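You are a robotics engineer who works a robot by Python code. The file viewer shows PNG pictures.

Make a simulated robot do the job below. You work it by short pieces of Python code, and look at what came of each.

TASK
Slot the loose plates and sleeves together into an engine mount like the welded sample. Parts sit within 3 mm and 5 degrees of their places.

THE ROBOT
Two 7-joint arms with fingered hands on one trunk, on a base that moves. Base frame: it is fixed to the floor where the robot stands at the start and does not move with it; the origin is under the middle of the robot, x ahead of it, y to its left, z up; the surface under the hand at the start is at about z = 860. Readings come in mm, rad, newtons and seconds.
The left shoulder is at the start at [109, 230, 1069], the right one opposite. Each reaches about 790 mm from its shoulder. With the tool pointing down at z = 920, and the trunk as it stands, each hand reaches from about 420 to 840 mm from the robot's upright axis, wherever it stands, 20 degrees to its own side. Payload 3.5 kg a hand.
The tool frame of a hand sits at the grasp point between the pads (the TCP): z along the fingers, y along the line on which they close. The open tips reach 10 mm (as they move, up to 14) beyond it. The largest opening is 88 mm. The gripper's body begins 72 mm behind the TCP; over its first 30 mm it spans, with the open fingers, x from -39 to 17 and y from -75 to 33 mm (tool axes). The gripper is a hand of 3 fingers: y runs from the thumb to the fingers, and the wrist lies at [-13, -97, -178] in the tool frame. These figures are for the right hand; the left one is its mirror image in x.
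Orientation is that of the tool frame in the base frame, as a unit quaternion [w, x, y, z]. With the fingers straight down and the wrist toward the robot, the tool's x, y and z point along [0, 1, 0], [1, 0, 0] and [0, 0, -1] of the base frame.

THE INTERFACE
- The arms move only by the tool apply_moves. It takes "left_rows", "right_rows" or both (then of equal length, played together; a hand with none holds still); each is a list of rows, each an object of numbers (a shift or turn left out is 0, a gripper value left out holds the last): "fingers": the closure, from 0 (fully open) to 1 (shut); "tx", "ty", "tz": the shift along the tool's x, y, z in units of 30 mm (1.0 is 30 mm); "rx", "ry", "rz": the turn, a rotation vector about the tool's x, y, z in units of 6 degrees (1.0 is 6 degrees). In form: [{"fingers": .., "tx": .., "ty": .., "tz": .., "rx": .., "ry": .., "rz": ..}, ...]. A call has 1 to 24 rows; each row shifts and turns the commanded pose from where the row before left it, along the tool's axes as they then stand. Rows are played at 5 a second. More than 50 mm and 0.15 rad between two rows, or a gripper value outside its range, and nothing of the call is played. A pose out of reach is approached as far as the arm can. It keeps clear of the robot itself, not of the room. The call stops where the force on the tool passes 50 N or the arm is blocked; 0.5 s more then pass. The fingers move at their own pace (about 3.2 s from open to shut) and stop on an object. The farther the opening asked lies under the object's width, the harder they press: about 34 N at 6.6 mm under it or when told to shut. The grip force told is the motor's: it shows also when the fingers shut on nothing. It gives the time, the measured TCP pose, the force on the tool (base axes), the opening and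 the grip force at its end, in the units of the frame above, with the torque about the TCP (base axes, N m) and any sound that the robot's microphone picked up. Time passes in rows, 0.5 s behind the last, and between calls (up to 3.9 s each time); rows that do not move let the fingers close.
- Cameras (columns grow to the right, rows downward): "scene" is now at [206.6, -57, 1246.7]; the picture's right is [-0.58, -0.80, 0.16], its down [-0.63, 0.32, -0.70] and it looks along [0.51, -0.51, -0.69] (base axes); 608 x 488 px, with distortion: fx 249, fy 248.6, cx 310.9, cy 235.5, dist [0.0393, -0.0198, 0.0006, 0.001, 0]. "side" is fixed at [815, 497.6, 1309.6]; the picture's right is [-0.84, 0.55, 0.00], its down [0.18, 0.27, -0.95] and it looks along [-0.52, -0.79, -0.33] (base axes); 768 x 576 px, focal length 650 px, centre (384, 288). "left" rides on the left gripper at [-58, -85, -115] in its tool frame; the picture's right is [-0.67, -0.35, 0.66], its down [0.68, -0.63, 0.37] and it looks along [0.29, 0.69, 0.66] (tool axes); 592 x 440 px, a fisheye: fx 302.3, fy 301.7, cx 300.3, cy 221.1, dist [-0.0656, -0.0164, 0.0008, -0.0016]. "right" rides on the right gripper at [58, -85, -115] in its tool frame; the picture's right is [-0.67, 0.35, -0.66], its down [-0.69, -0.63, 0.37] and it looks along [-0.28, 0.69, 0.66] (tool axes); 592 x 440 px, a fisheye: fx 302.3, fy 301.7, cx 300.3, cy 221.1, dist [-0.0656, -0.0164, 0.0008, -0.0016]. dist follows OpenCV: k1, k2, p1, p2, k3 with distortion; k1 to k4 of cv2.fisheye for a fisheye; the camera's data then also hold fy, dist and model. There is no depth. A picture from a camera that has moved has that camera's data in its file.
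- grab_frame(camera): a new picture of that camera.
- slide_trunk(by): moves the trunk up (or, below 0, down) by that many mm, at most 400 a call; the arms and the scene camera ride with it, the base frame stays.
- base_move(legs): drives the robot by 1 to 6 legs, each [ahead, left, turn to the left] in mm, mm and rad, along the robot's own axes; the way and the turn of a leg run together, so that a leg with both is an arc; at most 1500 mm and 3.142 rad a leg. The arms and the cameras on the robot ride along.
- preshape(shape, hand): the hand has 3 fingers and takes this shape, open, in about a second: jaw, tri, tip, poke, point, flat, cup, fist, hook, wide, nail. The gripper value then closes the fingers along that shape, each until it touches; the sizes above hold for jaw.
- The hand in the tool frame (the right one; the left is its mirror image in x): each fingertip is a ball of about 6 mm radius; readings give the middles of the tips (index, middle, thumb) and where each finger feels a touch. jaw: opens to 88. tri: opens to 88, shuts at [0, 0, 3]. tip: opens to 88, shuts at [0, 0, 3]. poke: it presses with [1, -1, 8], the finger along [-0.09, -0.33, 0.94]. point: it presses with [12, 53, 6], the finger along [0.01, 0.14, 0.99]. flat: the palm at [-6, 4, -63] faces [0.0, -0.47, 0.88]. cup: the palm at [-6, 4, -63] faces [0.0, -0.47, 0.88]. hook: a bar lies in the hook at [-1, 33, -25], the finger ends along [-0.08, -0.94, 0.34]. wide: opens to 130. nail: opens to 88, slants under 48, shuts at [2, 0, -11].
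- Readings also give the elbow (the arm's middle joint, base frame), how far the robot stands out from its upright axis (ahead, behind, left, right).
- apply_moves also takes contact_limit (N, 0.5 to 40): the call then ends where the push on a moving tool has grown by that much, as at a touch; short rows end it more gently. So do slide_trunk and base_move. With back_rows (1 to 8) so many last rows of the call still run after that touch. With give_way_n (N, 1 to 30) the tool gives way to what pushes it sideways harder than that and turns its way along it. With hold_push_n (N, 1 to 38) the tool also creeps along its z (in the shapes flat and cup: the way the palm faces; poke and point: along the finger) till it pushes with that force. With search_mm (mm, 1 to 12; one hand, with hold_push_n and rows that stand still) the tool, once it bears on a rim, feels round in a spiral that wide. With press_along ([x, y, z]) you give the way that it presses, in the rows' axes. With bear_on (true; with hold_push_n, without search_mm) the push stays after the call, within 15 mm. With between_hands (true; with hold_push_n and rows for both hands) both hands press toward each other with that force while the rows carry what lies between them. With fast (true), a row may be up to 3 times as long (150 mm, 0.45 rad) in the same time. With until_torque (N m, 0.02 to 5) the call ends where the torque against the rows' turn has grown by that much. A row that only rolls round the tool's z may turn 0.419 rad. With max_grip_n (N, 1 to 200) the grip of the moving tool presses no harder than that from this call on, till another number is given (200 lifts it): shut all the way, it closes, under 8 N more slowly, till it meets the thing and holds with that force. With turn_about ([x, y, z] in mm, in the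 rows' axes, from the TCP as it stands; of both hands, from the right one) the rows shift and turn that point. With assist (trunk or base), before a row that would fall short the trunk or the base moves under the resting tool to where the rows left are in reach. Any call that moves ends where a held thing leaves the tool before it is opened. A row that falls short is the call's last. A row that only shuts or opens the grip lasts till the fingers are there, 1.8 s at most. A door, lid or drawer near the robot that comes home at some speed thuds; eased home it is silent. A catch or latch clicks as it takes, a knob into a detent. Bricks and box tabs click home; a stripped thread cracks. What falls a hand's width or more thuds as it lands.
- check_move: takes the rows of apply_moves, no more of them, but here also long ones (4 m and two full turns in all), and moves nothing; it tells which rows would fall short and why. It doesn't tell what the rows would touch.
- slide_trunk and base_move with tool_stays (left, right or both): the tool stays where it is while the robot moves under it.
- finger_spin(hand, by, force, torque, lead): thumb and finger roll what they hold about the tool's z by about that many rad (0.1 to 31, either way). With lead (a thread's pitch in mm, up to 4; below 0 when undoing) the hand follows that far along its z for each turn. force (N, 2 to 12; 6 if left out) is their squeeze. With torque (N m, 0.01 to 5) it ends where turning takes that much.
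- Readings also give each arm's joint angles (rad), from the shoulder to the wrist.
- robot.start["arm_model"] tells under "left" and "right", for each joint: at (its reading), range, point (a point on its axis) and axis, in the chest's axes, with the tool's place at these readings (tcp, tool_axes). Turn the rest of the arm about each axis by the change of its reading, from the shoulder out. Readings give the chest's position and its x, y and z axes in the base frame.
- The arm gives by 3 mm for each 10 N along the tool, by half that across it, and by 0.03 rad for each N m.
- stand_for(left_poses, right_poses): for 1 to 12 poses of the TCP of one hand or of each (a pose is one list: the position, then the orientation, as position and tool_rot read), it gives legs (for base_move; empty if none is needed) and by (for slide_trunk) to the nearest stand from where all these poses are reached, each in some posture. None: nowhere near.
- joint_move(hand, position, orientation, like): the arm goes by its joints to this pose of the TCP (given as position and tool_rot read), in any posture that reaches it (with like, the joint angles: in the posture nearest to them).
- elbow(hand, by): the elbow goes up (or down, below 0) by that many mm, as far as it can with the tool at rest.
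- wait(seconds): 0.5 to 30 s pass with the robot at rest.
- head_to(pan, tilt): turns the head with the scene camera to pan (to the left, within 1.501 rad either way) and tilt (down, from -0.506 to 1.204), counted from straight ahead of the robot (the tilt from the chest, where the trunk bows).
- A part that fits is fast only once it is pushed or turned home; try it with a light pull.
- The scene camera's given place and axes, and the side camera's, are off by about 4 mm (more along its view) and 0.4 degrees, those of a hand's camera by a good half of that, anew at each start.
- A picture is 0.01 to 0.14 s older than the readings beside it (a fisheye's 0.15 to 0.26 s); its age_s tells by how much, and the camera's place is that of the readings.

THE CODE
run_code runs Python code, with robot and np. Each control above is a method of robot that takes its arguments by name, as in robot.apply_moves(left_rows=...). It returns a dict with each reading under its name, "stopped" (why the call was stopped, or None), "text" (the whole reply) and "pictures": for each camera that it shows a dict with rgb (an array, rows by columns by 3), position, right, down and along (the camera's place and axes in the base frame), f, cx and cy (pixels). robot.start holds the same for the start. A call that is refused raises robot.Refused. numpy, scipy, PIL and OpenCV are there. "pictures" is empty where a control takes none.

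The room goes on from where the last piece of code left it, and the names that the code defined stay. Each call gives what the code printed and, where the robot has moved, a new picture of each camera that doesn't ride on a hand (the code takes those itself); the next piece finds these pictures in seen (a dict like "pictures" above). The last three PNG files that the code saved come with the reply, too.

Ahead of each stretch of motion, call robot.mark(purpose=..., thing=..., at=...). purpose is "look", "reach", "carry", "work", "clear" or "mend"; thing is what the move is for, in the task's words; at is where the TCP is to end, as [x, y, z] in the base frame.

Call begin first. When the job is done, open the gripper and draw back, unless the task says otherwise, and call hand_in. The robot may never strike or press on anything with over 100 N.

Request:
begin()

```text
The code runs in /workdir/runs/start0.
time_s: 0.0
left_position: [467.1, -31.7, 1177.5]
left_tool_rot: [-0.001, 0.707, 0.707, 0.0]
left_wrist_force: [0.8, 0.1, 0.6]
left_ft_torque: [-0.03, -0.01, -0.03]
left_finger_gap: 87.9
left_grip_force: 0.1
left_shape: jaw
left_fingertips: [[-4.8, 49.1, 2.2], [9.4, 49.9, 3.5], [0.2, -50.0, 1.2]]
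left_joint angles: [2.588, 0.752, -1.353, 1.564, 2.398, -2.037, 2.066]
left_elbow: [319.5, 257.8, 1285.6]
right_position: [306.3, -469.7, 1143.6]
right_tool_rot: [-0.002, 0.707, 0.707, 0.0]
right_wrist_force: [0.0, 1.3, 0.0]
right_ft_torque: [-0.01, 0.02, 0.0]
right_finger_gap: 87.5
right_grip_force: 0.1
right_shape: jaw
right_fingertips: [[4.7, 49.2, 1.8], [-9.6, 50.0, 2.7], [0.2, -50.9, 0.9]]
right_joint angles: [-0.927, 1.496, 2.044, 1.901, 2.653, -2.128, 0.993]
right_elbow: [15.3, -528.1, 1113.8]
trunk travel left (down, up): [-132.0, 322.0]
robot x, y, heading: [1.6, 1.9, -0.002]
stands out: [531.0, 237.0, 313.0, 596.0]
chest position: [53.9, -2.0, 1047.2]
chest axes: [[0.9623, 0.0005, -0.2719], [0.0, 1.0, 0.0017], [0.2719, -0.0017, 0.9623]]
head pan, tilt: [-0.649, 0.553]
at 0 s; pictures: scene, side
```

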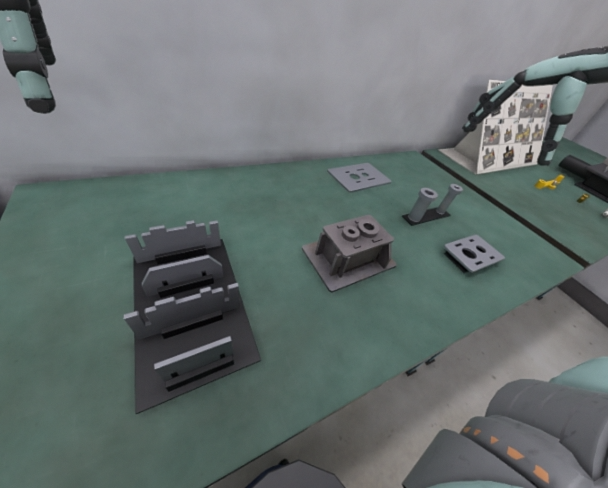

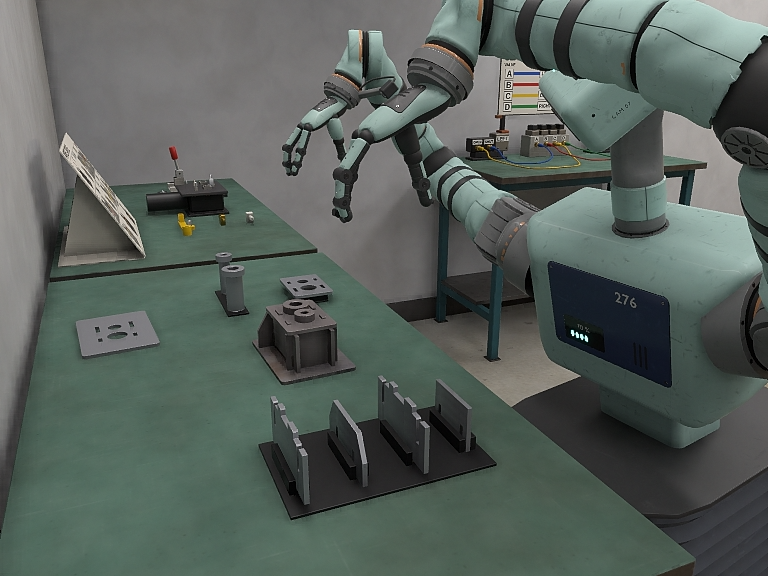

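```python
import cv2, json
from PIL import Image
print(robot.start.keys())
print({k:v for k,v in robot.start.items() if k not in ('pictures','text')})
P={}
for c in ['scene','side','left','right']:
    r=robot.grab_frame(camera=c)
    print(r.keys())
    p=r['pictures'][c]; P[c]=p
    print(c,{k:v for k,v in p.items() if k!='rgb'})
    Image.fromarray(p['rgb']).save(f'{c}0.png')
def crop(p,x0,y0,x1,y1,s,name):
    im=p['rgb'][y0:y1,x0:x1]
    im=cv2.resize(im,None,fx=s,fy=s,interpolation=cv2.INTER_CUBIC)
    Image.fromarray(im).save(name)
crop(P['scene'],290,150,520,300,5,'a.png')
```

```text
dict_keys(['stopped', 'text', 'time_s', 'left_position', 'left_tool_rot', 'left_wrist_force', 'left_ft_torque', 'left_finger_gap', 'left_grip_force', 'left_shape', 'left_fingertips', 'left_joint angles', 'left_elbow', 'right_position', 'right_tool_rot', 'right_wrist_force', 'right_ft_torque', 'right_finger_gap', 'right_grip_force', 'right_shape', 'right_fingertips', 'right_joint angles', 'right_elbow', 'trunk travel left (down, up)', 'robot x, y, heading', 'stands out', 'chest position', 'chest axes', 'head pan, tilt', 'pictures', 'arm_model'])
{'stopped': None, 'time_s': 0.0, 'left_position': [467.1, -31.7, 1177.5], 'left_tool_rot': [-0.001, 0.707, 0.707, 0.0], 'left_wrist_force': [0.8, 0.1, 0.6], 'left_ft_torque': [-0.03, -0.01, -0.03], 'left_finger_gap': 87.9, 'left_grip_force': 0.1, 'left_shape': 'jaw', 'left_fingertips': [[-4.8, 49.1, 2.2], [9.4, 49.9, 3.5], [0.2, -50.0, 1.2]], 'left_joint angles': [2.588, 0.752, -1.353, 1.564, 2.398, -2.037, 2.066], 'left_elbow': [319.5, 257.8, 1285.6], 'right_position': [306.3, -469.7, 1143.6], 'right_tool_rot': [-0.002, 0.707, 0.707, 0.0], 'right_wrist_force': [0.0, 1.3, 0.0], 'right_ft_torque': [-0.01, 0.02, 0.0], 'right_finger_gap': 87.5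, 'right_grip_force': 0.1, 'right_shape': 'jaw', 'right_fingertips': [[4.7, 49.2, 1.8], [-9.6, 50.0, 2.7], [0.2, -50.9, 0.9]], 'right_joint angles': [-0.927, 1.496, 2.044, 1.901, 2.653, -2.128, 0.993], 'right_elbow': [15.3, -528.1, 1113.8], 'trunk travel left (down, up)': [-132.0, 322.0], 'robot x, y, heading': [1.6, 1.9, -0.002], 'stands out': [531.0, 237.0, 313.0, 596.0], 'chest position': [53.9, -2.0, 1047.2], 'chest axes': [[0.9623, 0.0005, -0.2719], [0.0, 1.0, 0.0017], [0.2719, -0.0017, 0.9623]], 'head pan, tilt': [-0.649, 0.553], 'arm_model': {'left': {'at': [2.58815, 0.75189, -1.35333, 1.56434, 2.39791, -2.03697, 2.0656], 'range': [[-1.15192, 2.96706], [-0.40143, 2.56563], [-2.56563, 2.56563], [0.03491, 2.51327], [-2.86234, 2.86234], [-2.86234, 2.86234], [-3.00197, 3.00197]], 'point': [[36.9, 174.8, 0.3], [47.3, 231.4, 35.5], [89.8, 248.7, 113.3], [190.2, 260.9, 300.5], [207.6, 177.1, 343.8], [215.9, -13.0, 383.2], [259.7, -13.1, 350.0]], 'axis': [[0.0004, -0.9558, -0.2939], [-0.8522, -0.1541, 0.5], [-0.4706, -0.1921, -0.8612], [0.8815, -0.0587, -0.4686], [-0.0425, 0.9784, -0.2025], [-0.8587, 0.4104, -0.3068], [-0.7973, 0.0015, 0.6035]], 'slides': [False, False, False, False, False, False, False], 'tcp': [357.7, -26.1, 238.7], 'tool_axes': [[0.0, 1.0, -0.0025], [0.9619, 0.0007, 0.2736], [0.2736, -0.0024, -0.9619]]}, 'right': {'at': [-0.92729, 1.49522, 2.04448, 1.90066, 2.65325, -2.12791, 0.99309], 'range': [[-1.15192, 2.96706], [-0.40143, 2.56563], [-2.56563, 2.56563], [0.03491, 2.51327], [-2.86234, 2.86234], [-2.86234, 2.86234], [-3.00197, 3.00197]], 'point': [[36.8, -171.2, 0.9], [20.8, -236.2, 8.6], [-5.8, -322.4, 14.5], [-56.6, -525.0, 54.9], [-18.9, -528.1, 143.0], [70.6, -478.4, 308.2], [114.4, -478.4, 275.0]], 'axis': [[-0.0013, -0.9548, 0.2971], [-0.6021,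 0.2379, 0.7622], [-0.294, -0.9536, 0.0654], [-0.8744, 0.296, 0.3845], [0.4604, 0.2561, 0.85], [0.8367, -0.4722, 0.2775], [0.7972, -0.0013, -0.6037]], 'slides': [False, False, False, False, False, False, False], 'tcp': [212.4, -466.0, 163.6], 'tool_axes': [[-0.0001, 1.0, -0.0022], [0.9619, 0.0007, 0.2734], [0.2734, -0.0021, -0.9619]]}}}
dict_keys(['stopped', 'text', 'taken', 'pictures'])
scene {'position': array([ 206.6,  -57. , 1246.7]), 'right': array([-0.5817, -0.7969,  0.163 ]), 'down': array([-0.6344,  0.3191, -0.7041]), 'along': array([ 0.5091, -0.513 , -0.6911]), 'f': 249.0, 'cx': 310.9, 'cy': 235.5, 'fy': 248.6, 'dist': array([ 0.0393, -0.0198,  0.0006,  0.001 ,  0.    ]), 'model': 'radial', 'age_s': 0.025}
dict_keys(['stopped', 'text', 'taken', 'pictures'])
side {'position': array([ 815. ,  497.6, 1309.6]), 'right': array([-0.836 ,  0.5487,  0.    ]), 'down': array([ 0.1792,  0.273 , -0.9452]), 'along': array([-0.5186, -0.7902, -0.3266]), 'f': 650.5, 'cx': 384.0, 'cy': 288.0, 'age_s': 0.04}
dict_keys(['stopped', 'text', 'taken', 'pictures'])
left {'position': array([ 381.9,  -89.4, 1292. ]), 'right': array([-0.3485, -0.669 , -0.6565]), 'down': array([-0.6304,  0.6856, -0.3641]), 'along': array([ 0.6936,  0.2869, -0.6607]), 'f': 302.3, 'cx': 300.3, 'cy': 221.1, 'fy': 301.7, 'dist': array([-0.0656, -0.0164,  0.0008, -0.0016]), 'model': 'fisheye', 'age_s': 0.183}
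dict_keys(['stopped', 'text', 'taken', 'pictures'])
right {'position': array([ 219.9, -410.4, 1258.7]), 'right': array([ 0.3495, -0.6696,  0.6553]), 'down': array([-0.6283, -0.6864, -0.366 ]), 'along': array([ 0.6949, -0.2839, -0.6607]), 'f': 302.3, 'cx': 300.3, 'cy': 221.1, 'fy': 301.7, 'dist': array([-0.0656, -0.0164,  0.0008, -0.0016]), 'model': 'fisheye', 'age_s': 0.172}
at 0 s; pictures: left0.png, right0.png, a.png
```

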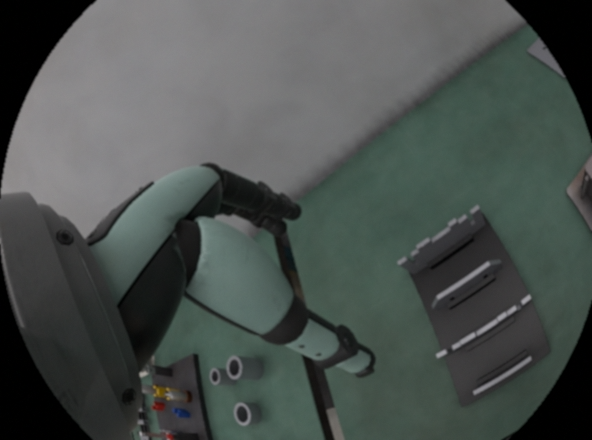

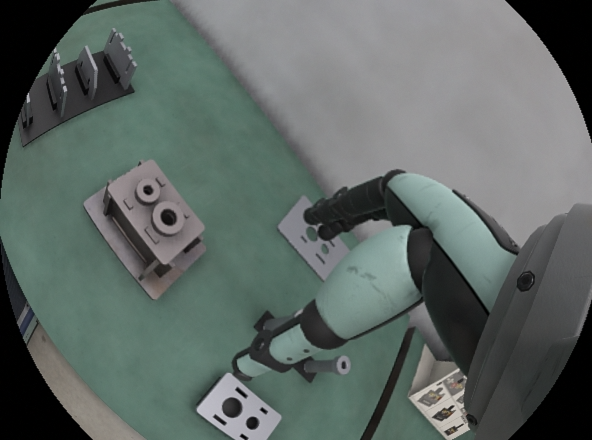

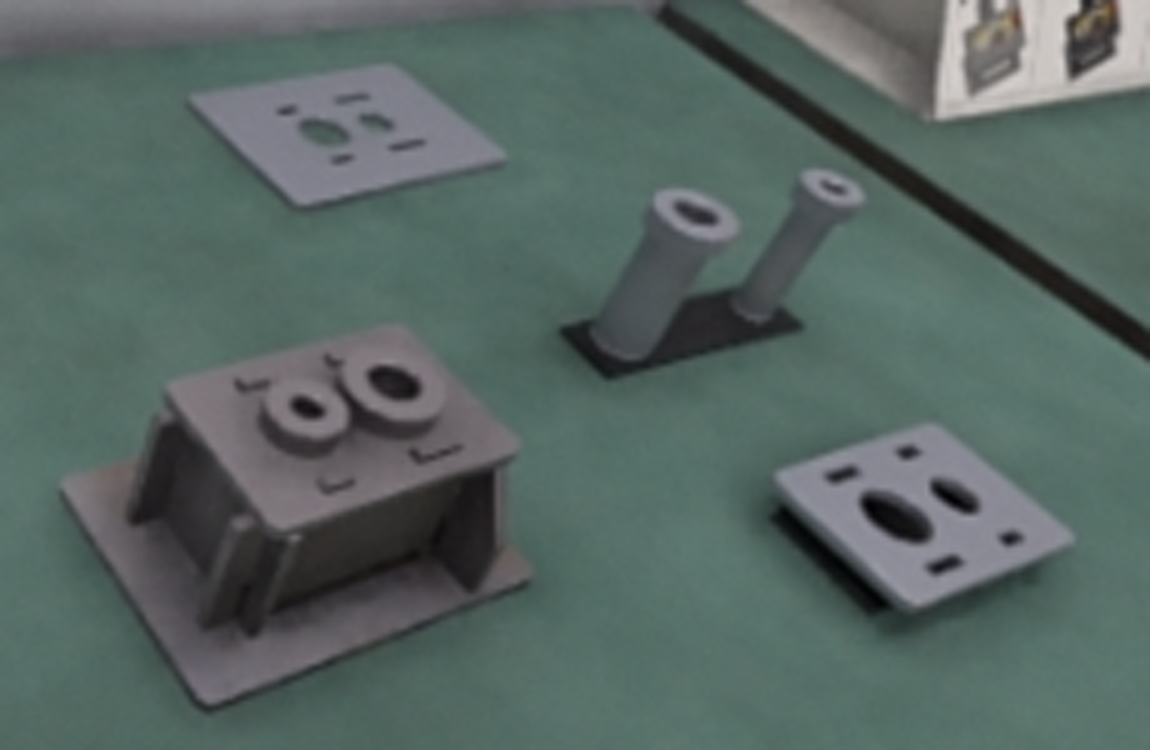

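```python
crop(P['scene'],110,200,280,420,6,'a.png')
crop(P['side'],240,360,510,530,5,'b.png')
crop(P['side'],200,240,370,395,7,'c.png')
```

```text
at 0 s; pictures: a.png, b.png, c.png
```

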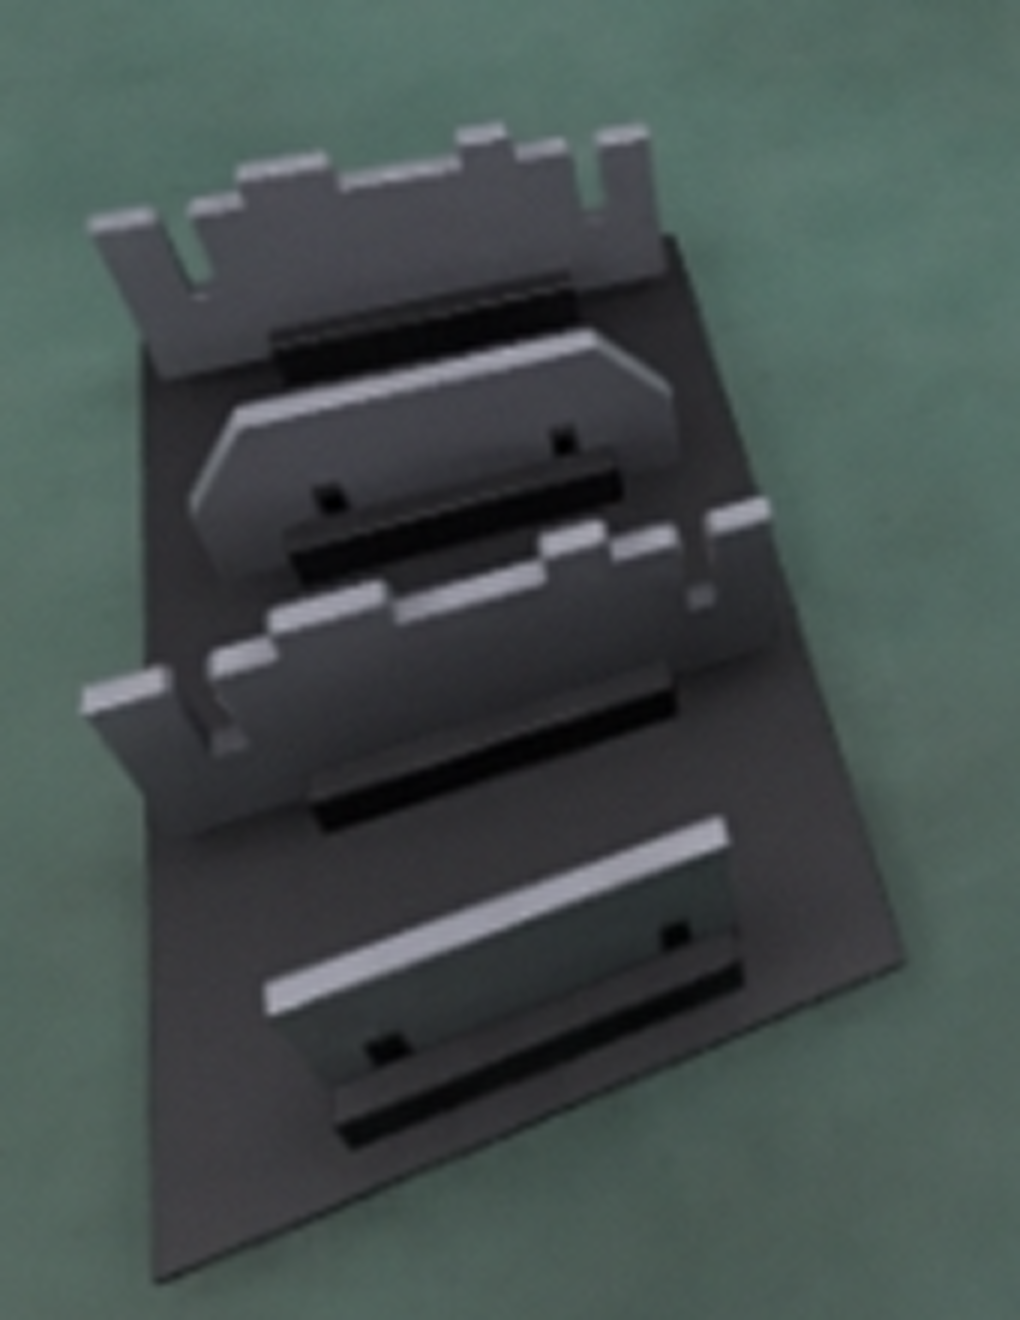

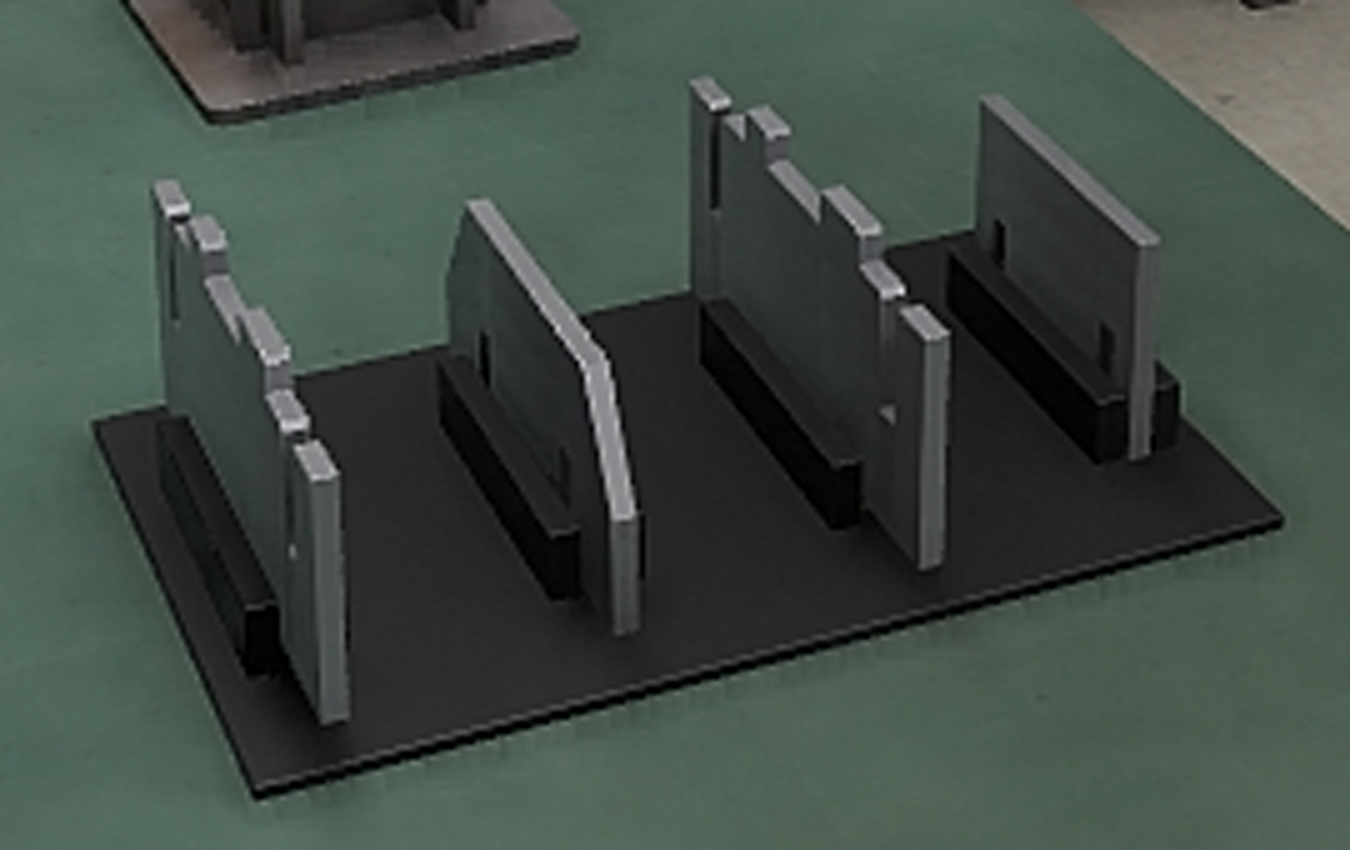

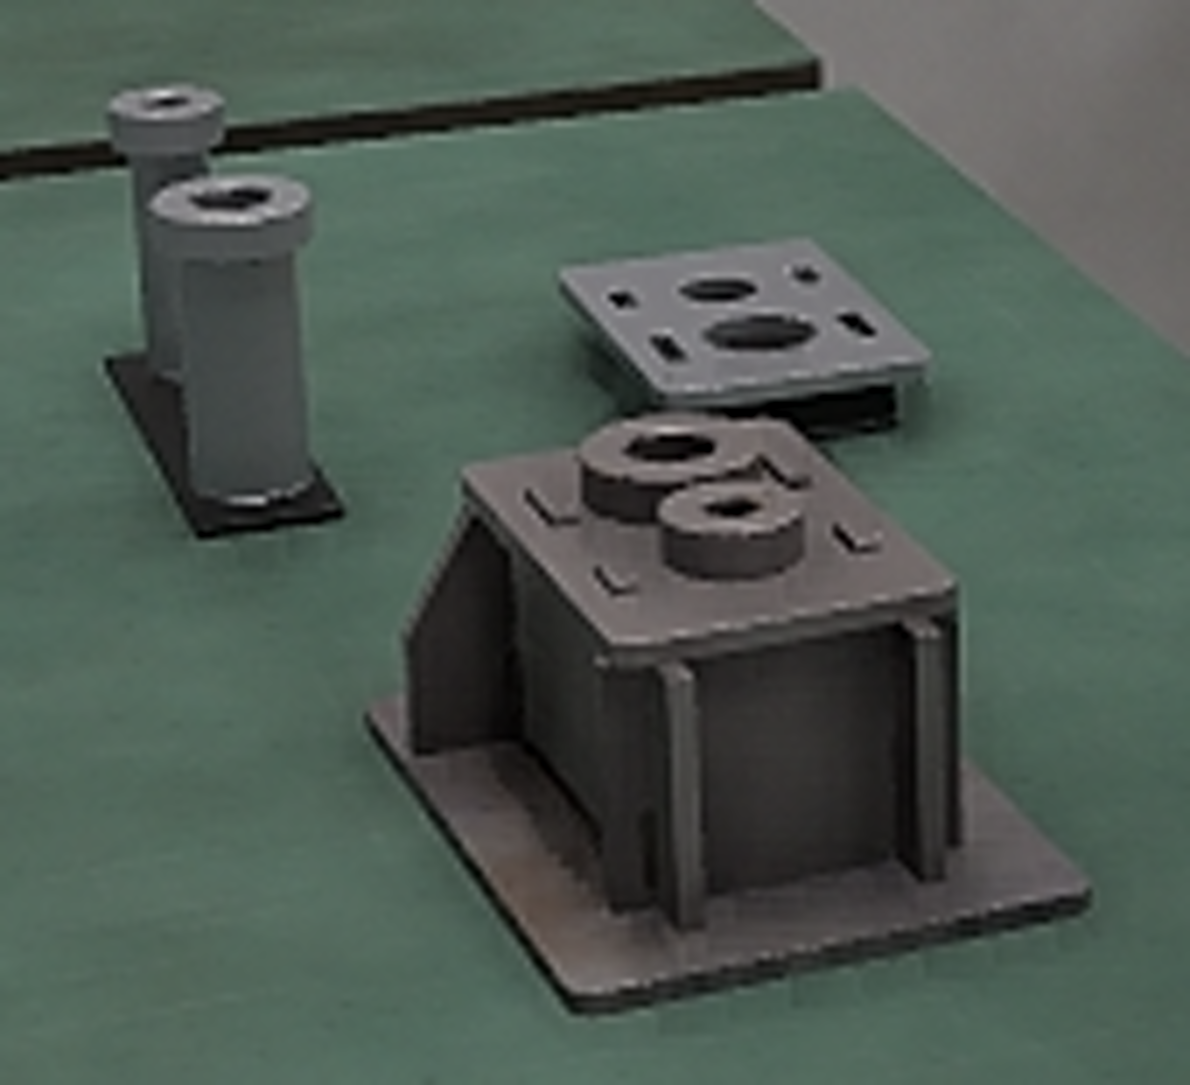

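```python
from scipy.spatial.transform import Rotation as Rot
from scipy.optimize import least_squares
def camR(p):
    R=np.array([p['right'],p['down'],p['along']],float)
    u,s,vt=np.linalg.svd(R); return u@vt
def proj(p,X):
    X=np.atleast_2d(np.array(X,float)); c=(X-p['position'])@camR(p).T
    fy=p.get('fy',p['f']); m=p.get('model')
    if m=='fisheye':
        r=np.hypot(c[:,0],c[:,1]); th=np.arctan2(r,c[:,2]); k=p['dist']
        td=th*(1+k[0]*th**2+k[1]*th**4+k[2]*th**6+k[3]*th**8)
        x=td*c[:,0]/np.maximum(r,1e-9); y=td*c[:,1]/np.maximum(r,1e-9)
    else:
        x=c[:,0]/c[:,2]; y=c[:,1]/c[:,2]
        if m=='radial':
            k1,k2,p1,p2,k3=p['dist']; r2=x*x+y*y; g=1+k1*r2+k2*r2**2+k3*r2**3
            x,y=x*g+2*p1*x*y+p2*(r2+2*x*x), y*g+p1*(r2+2*y*y)+2*p2*x*y
    return np.stack([p['f']*x+p['cx'],fy*y+p['cy']],1)
def ray(p,uv):
    uv=np.atleast_2d(np.array(uv,float)); fy=p.get('fy',p['f']); m=p.get('model')
    x=(uv[:,0]-p['cx'])/p['f']; y=(uv[:,1]-p['cy'])/fy
    if m=='fisheye':
        td=np.hypot(x,y); th=td.copy(); k=p['dist']
        for i in range(30): th=td/(1+k[0]*th**2+k[1]*th**4+k[2]*th**6+k[3]*th**8)
        d=np.stack([np.sin(th)*x/np.maximum(td,1e-9),np.sin(th)*y/np.maximum(td,1e-9),np.cos(th)],1)
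    else:
        if m=='radial':
            k1,k2,p1,p2,k3=p['dist']; x0,y0=x.copy(),y.copy()
            for i in range(30):
                r2=x*x+y*y; g=1+k1*r2+k2*r2**2+k3*r2**3
                x,y=(x0-2*p1*x*y-p2*(r2+2*x*x))/g,(y0-p1*(r2+2*y*y)-2*p2*x*y)/g
        d=np.stack([x,y,np.ones_like(x)],1); d/=np.linalg.norm(d,axis=1)[:,None]
    return d@camR(p)
def onz(p,uv,z):
    d=ray(p,uv); t=(z-p['position'][2])/d[:,2]; return p['position']+d*t[:,None]
def tri(obs):
    A=np.zeros((3,3)); b=np.zeros(3); L=[]
    for p,uv in obs:
        d=ray(p,uv)[0]; M=np.eye(3)-np.outer(d,d); A+=M; b+=M@p['position']; L.append((M,p['position']))
    X=np.linalg.solve(A,b); return X,[round(float(np.linalg.norm(M@(X-o))),1) for M,o in L]
def planeview(p,o,ex,ey,ur,vr,s,grid=10,gain=1.0):
    us=np.arange(ur[0],ur[1],1/s); vs=np.arange(vr[0],vr[1],1/s)
    U,V=np.meshgrid(us,vs); X=np.array(o,float)+U.reshape(-1,1)*np.array(ex,float)+V.reshape(-1,1)*np.array(ey,float)
    q=proj(p,X).astype(np.float32)
    im=cv2.remap(np.asarray(p['rgb']).astype(np.float32),q[:,0].reshape(U.shape),q[:,1].reshape(U.shape),cv2.INTER_CUBIC)
    im=np.clip(im*gain,0,255).astype(np.uint8)
    if grid:
        for u in np.arange(np.ceil(ur[0]/grid)*grid,ur[1],grid):
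            i=int(round((u-ur[0])*s)); cv2.putText(im,'%d'%u,(i-10,12),0,0.38,(255,255,0),1)
            for v in np.arange(np.ceil(vr[0]/grid)*grid,vr[1],grid):
                j=int(round((v-vr[0])*s)); cv2.circle(im,(i,j),1,(255,255,0),-1)
        for v in np.arange(np.ceil(vr[0]/grid)*grid,vr[1],grid):
            j=int(round((v-vr[0])*s)); cv2.putText(im,'%d'%v,(0,j+4),0,0.38,(255,255,0),1)
    return im
def top(p,z,xr,yr,s,**k):
    # picture right = +x, picture down = -y (labels show -y)
    return planeview(p,[0,0,z],[1,0,0],[0,-1,0],xr,(-yr[1],-yr[0]),s,**k)
def save(im,n): Image.fromarray(im).save(n)
def grab(c,n=6):
    ps=[robot.grab_frame(camera=c)['pictures'][c] for i in range(n)]
    p=dict(ps[-1]); p['rgb']=np.mean([q['rgb'].astype(np.float32) for q in ps],0); 
    p['sd']=float(np.std([q['rgb'].astype(np.float32) for q in ps],0).mean()); return p
def crop(p,x0,y0,x1,y1,s,name=None,gain=1.0):
    im=np.asarray(p['rgb'])[y0:y1,x0:x1].astype(np.float32)
    im=np.clip(cv2.resize(im,None,fx=s,fy=s,interpolation=cv2.INTER_CUBIC)*gain,0,255).astype(np.uint8)
    if name: save(im,name)
    return im
P0={c:grab(c,8) for c in ['scene','side','left','right']}
print({c:P0[c]['sd'] for c in P0})
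save(np.hstack([top(P0[c],863,(250,800),(-700,150),1,grid=50) for c in ['scene','side','right']]),'a.png')
import time
```

```text
{'scene': 0.7498971819877625, 'side': 0.6899303793907166, 'left': 3.4833617210388184, 'right': 5.097181797027588}
at 0 s; pictures: a.png
```

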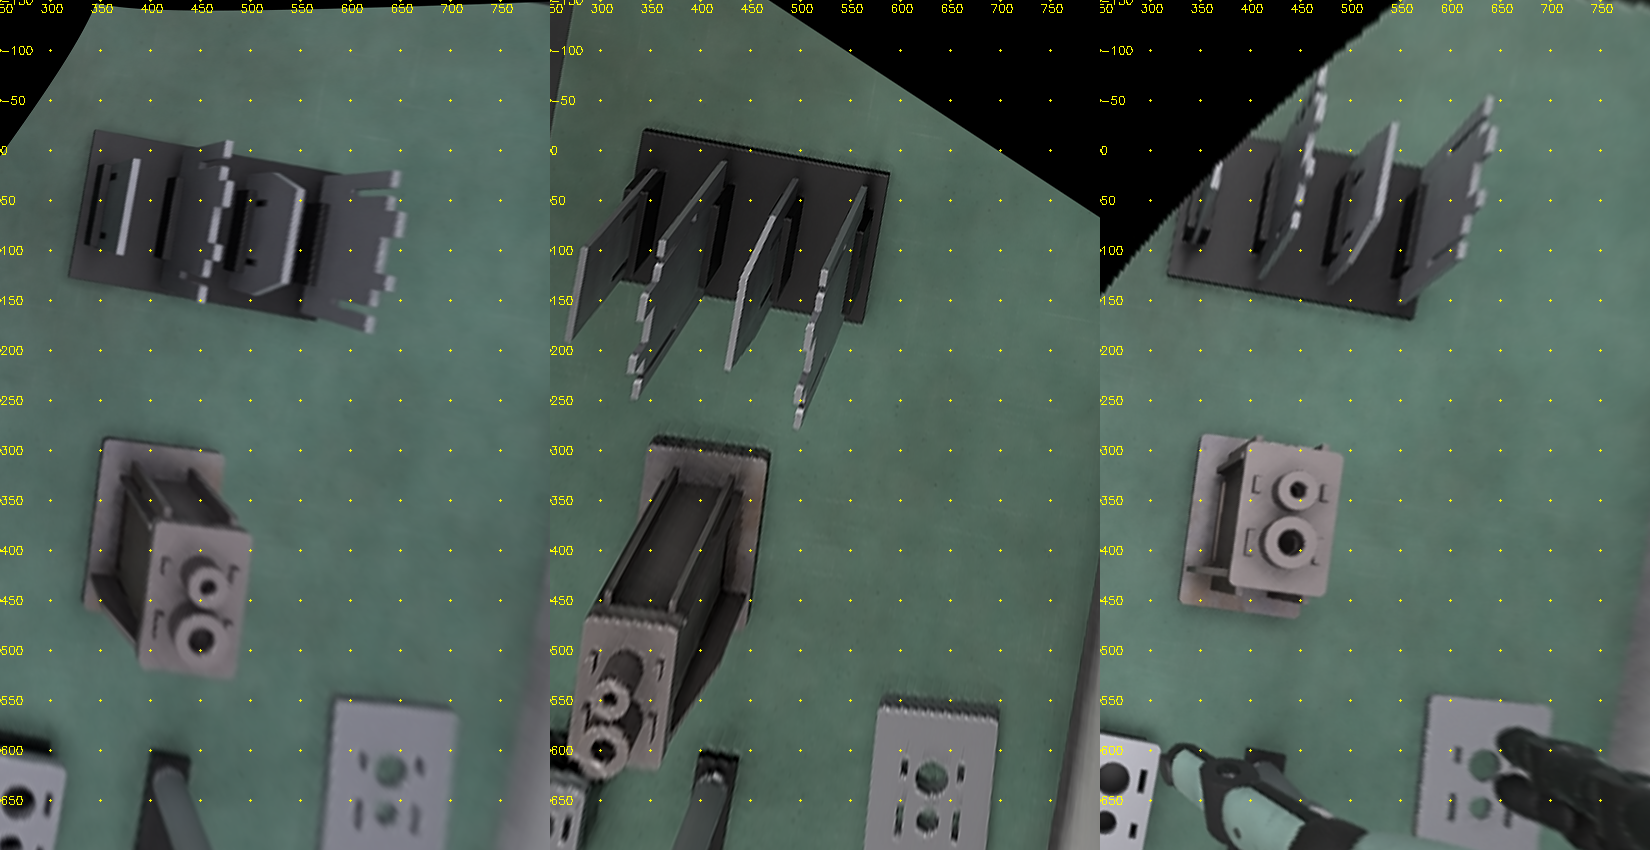

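```python
save(np.hstack([top(P0[c],860,(-100,900),(-1000,400),0.7,grid=100) for c in ['scene','side']]),'a.png')
save(np.hstack([top(P0[c],866,(540,720),(-740,-520),3,grid=20) for c in ['scene','side','right']]),'b.png')
crop(P0['right'],60,140,380,440,4,'c.png')
```

```text
at 0 s; pictures: a.png, b.png, c.png
```

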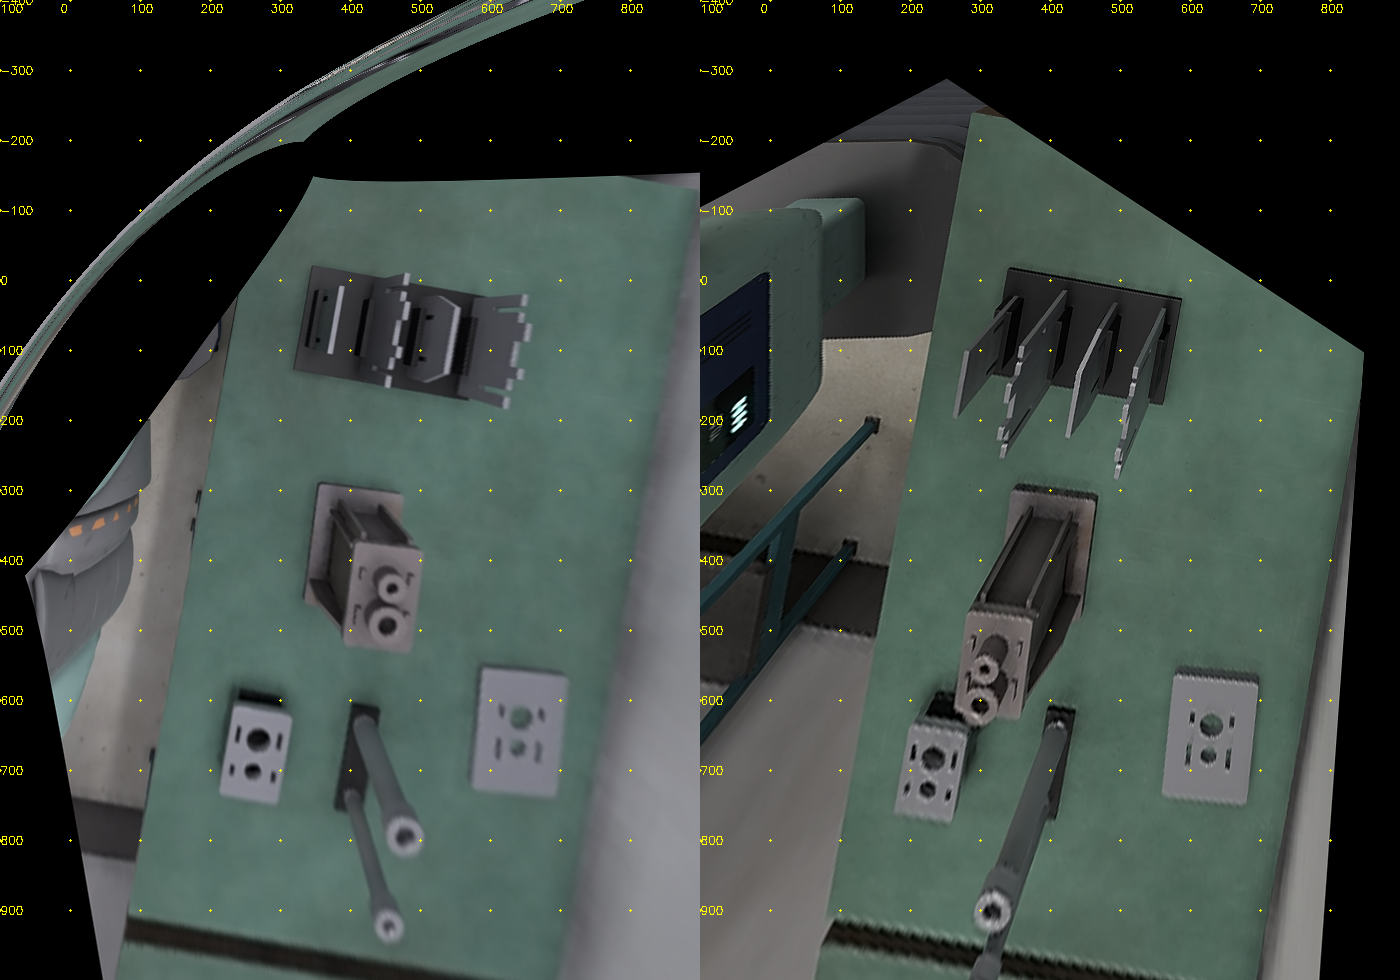

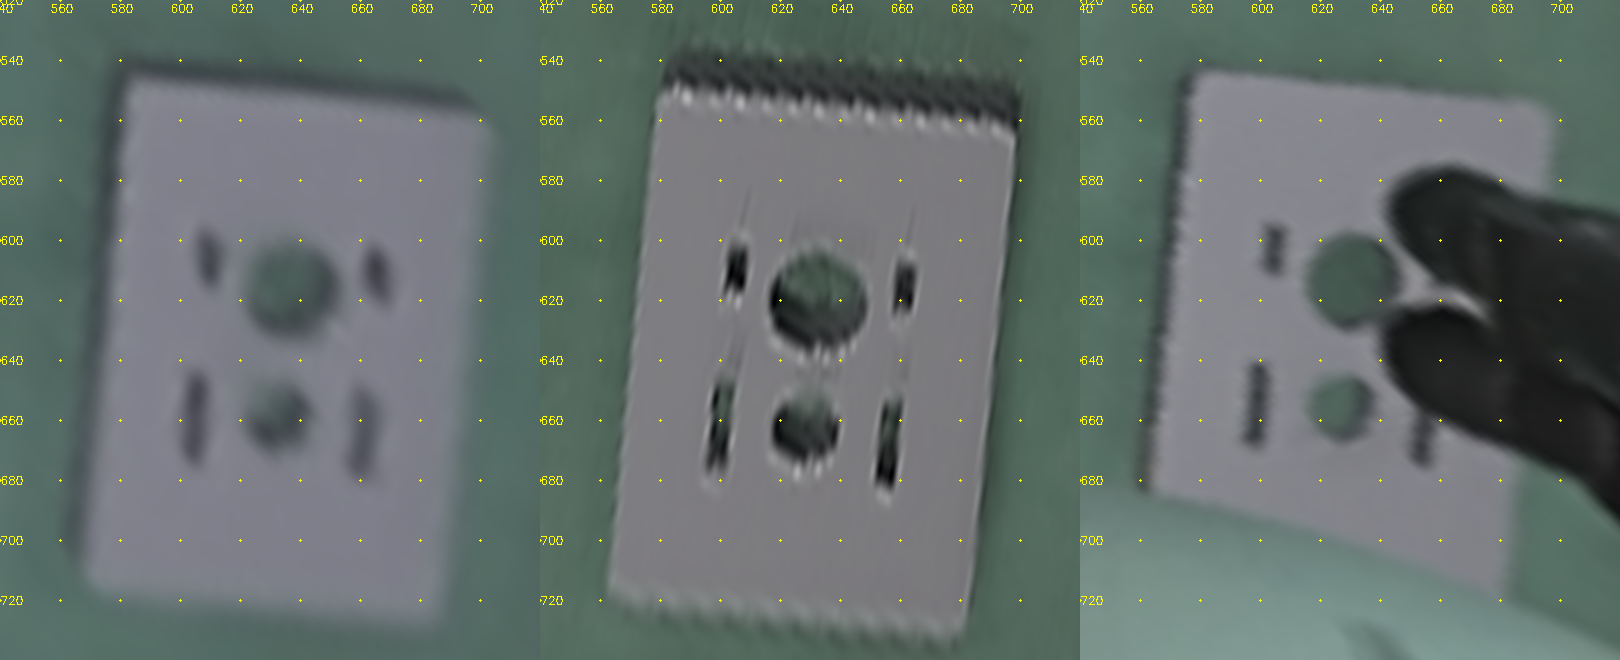

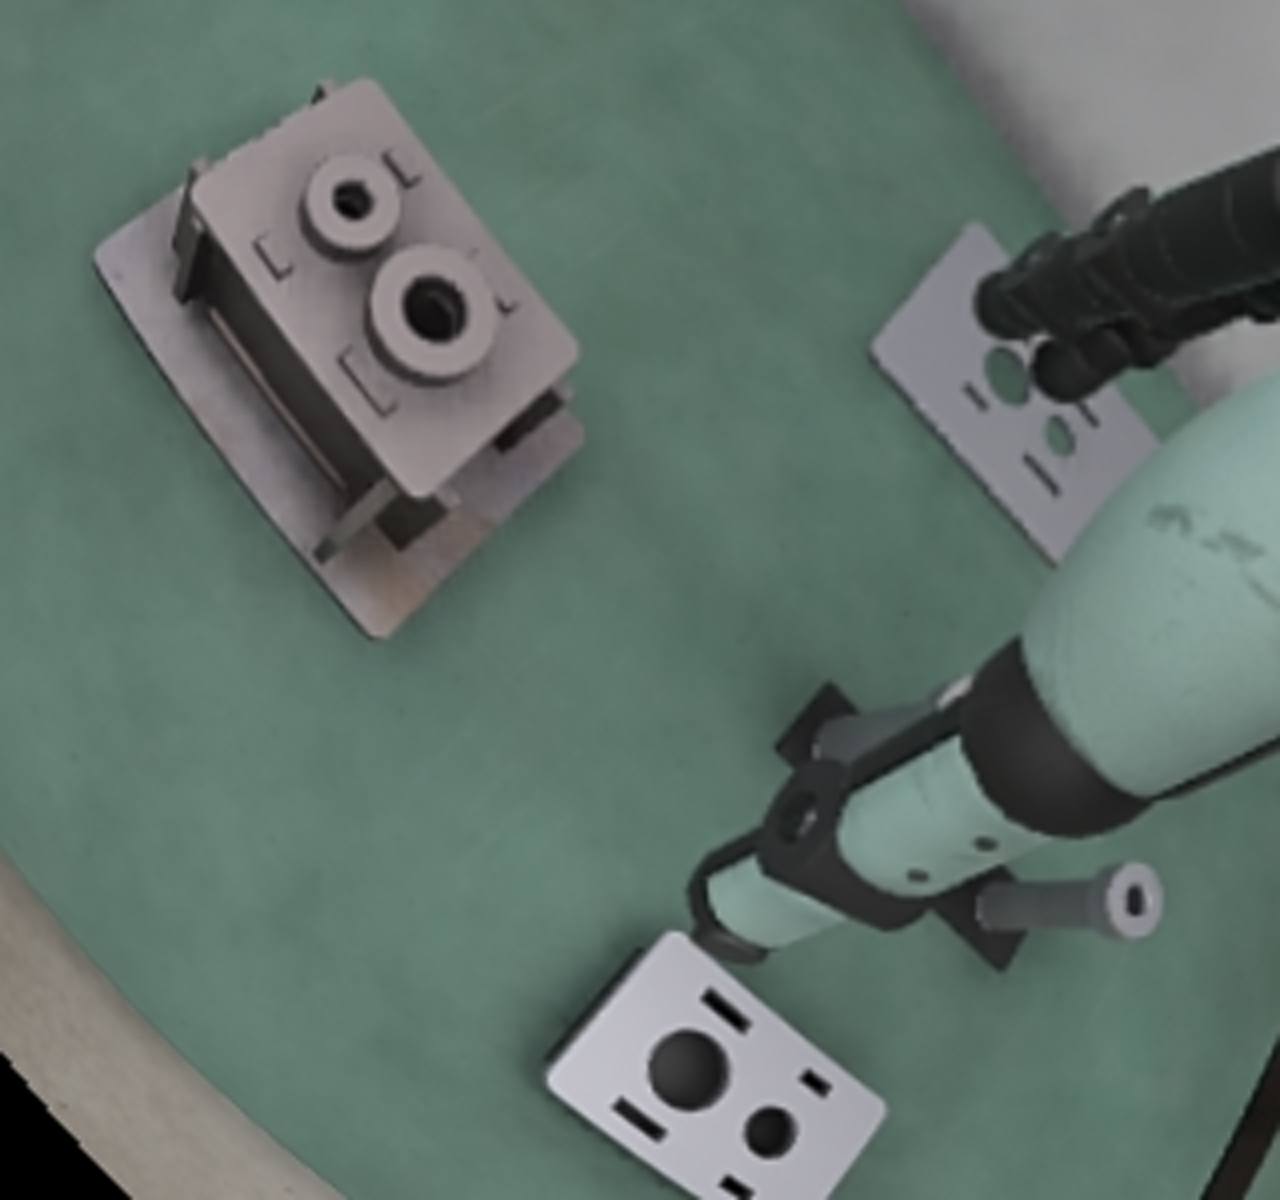

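```python
def uc(x0,y0,s): return lambda u,v:((u+0.5)/s-0.5+x0,(v+0.5)/s-0.5+y0)
sc=uc(110,200,6); sd=uc(240,360,5); sc2=uc(290,150,5); sd2=uc(200,240,7); rr=uc(60,140,4)
S,D,Rr=P0['scene'],P0['side'],P0['right']
pts={'B left end':[(S,sc(90,226)),(D,sd(323,476))],'B right end':[(S,sc(647,132)),(D,sd(165,182))],
'G left top':[(S,sc(240,416)),(D,sd(597,360))],'G right top':[(S,sc(592,338)),(D,sd(477,201))],
'G left low':[(S,sc(191,505)),(D,sd(625,517))],
'A left end':[(S,sc(83,702)),(D,sd(936,337))],'A right end':[(S,sc(769,507)),(D,sd(701,79))],
'A longtab L':[(S,sc(271,622)),(D,sd(871,232))],'A longtab R':[(S,sc(385,594)),(D,sd(832,187))],
'A shorttab L':[(S,sc(541,548)),(D,sd(779,134))],'A shorttab R':[(S,sc(604,531)),(D,sd(757,108))],
'P left':[(S,sc(267,1000)),(D,sd(1149,243))],'P right':[(S,sc(725,831)),(D,sd(991,97))],
'rack corner':[(S,sc(155,1280)),(D,sd(1284,516))],
'big sleeve':[(S,sc2(694,214)),(D,sd2(231,198))],'small sleeve':[(S,sc2(832,188)),(D,sd2(166,102)),(Rr,rr(1134,900))],
'top big hole':[(S,sc2(896,517)),(D,sd2(761,332)),(Rr,rr(688,1070))],'top small hole':[(S,sc2(954,495)),(D,sd2(719,289)),(Rr,rr(770,1132))],
'smp big':[(S,sc2(393,381)),(D,sd2(670,447)),(Rr,rr(434,308))],'smp small':[(S,sc2(308,407)),(D,sd2(732,507)),(Rr,rr(352,201))]}
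for k,o in pts.items():
    X,e=tri(o); print(k,X.round(1),e)
```

```text
B left end [568.5 -27.  930.6] [0.0, 0.0]
B right end [ 544.1 -160.   930.8] [0.2, 0.2]
G left top [494.3 -42.2 925.4] [0.6, 0.6]
G right top [ 480.9 -119.9  925. ] [0.3, 0.3]
G left low [498.  -25.2 896. ] [0.7, 0.7]
A left end [431.   -1.9 930.4] [0.3, 0.3]
A right end [ 406.6 -135.1  930.9] [0.5, 0.5]
A longtab L [425.  -35.6 939.1] [0.8, 0.8]
A longtab R [420.7 -56.4 939.6] [0.1, 0.1]
A shorttab L [415.8 -86.4 939.2] [0.6, 0.6]
A shorttab R [413.2 -99.5 939.7] [0.3, 0.3]
P left [357.5 -16.  924.3] [0.3, 0.3]
P right [342.6 -96.4 924.3] [0.5, 0.5]
rack corner [344.1  20.6 864.8] [0.5, 0.5]
big sleeve [ 415.7 -624.5  949.1] [0.4, 0.4]
small sleeve [ 396.2 -724.6  947.5] [2.0, 1.6, 3.2]
top big hole [ 262.8 -617.9  884.4] [1.4, 1.7, 3.0]
top small hole [ 255.5 -659.3  884.6] [1.8, 1.7, 3.4]
smp big [ 397.2 -396.3  945.8] [1.5, 1.0, 2.4]
smp small [ 402.1 -355.   945.6] [1.2, 0.9, 2.0]
at 0 s; pictures: none, as the robot has not moved
```

```python
def ex(a): a=np.radians(a); return np.array([np.cos(a),np.sin(a),0])
def ey(a): a=np.radians(a); return np.array([-np.sin(a),np.cos(a),0])
EZ=np.array([0,0,1.])
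a=-10.3
cs={'P':[350,-56.2],'A':[418.8,-68.5],'G':[487.6,-81],'B':[556.3,-93.5]}
rows=[]
for k,c in cs.items():
    o=np.array(c+[0.])
    rows.append(np.hstack([planeview(S,o-3*ex(a),-ey(a),-EZ,(-80,80),(-950,-855),4.5,gain=1.8),planeview(D,o+3*ex(a),-ey(a),-EZ,(-80,80),(-950,-855),4.5,gain=1.8)]))
save(np.vstack(rows[:2]),'a.png'); save(np.vstack(rows[2:]),'b.png')
def Rtool(yaw):  # fingers down, tool y along heading yaw
    return np.stack([ey(yaw),ex(yaw),-EZ],1)
def quat(R):
    q=Rot.from_matrix(R).as_quat(); return [float(q[3]),float(q[0]),float(q[1]),float(q[2])]
def q2R(q): return Rot.from_quat([q[1],q[2],q[3],q[0]]).as_matrix()
def pose(p,yaw): return [float(x) for x in p]+quat(Rtool(yaw))
for cy in (85,-95):
    poses=[pose([350,-56,915],a),pose([556,-93,920],a),pose([659,-637,920],-5),pose([635,-588,920],cy),pose([627,-682,920],cy),pose([260,-637,882],a),pose([416,-624,944],a),pose([396,-724,944],a),pose([631,-635,1040],-5)]
    r=robot.stand_for(right_poses=poses); print(cy,r['text'])
```

```text
85 legs: None
by: None
-95 legs: [[0.0, -225.0, 0.0], [0.0, 0.0, 0.524]]
by: 0.0
at 0 s; pictures: scene, side, a.png, b.png
```

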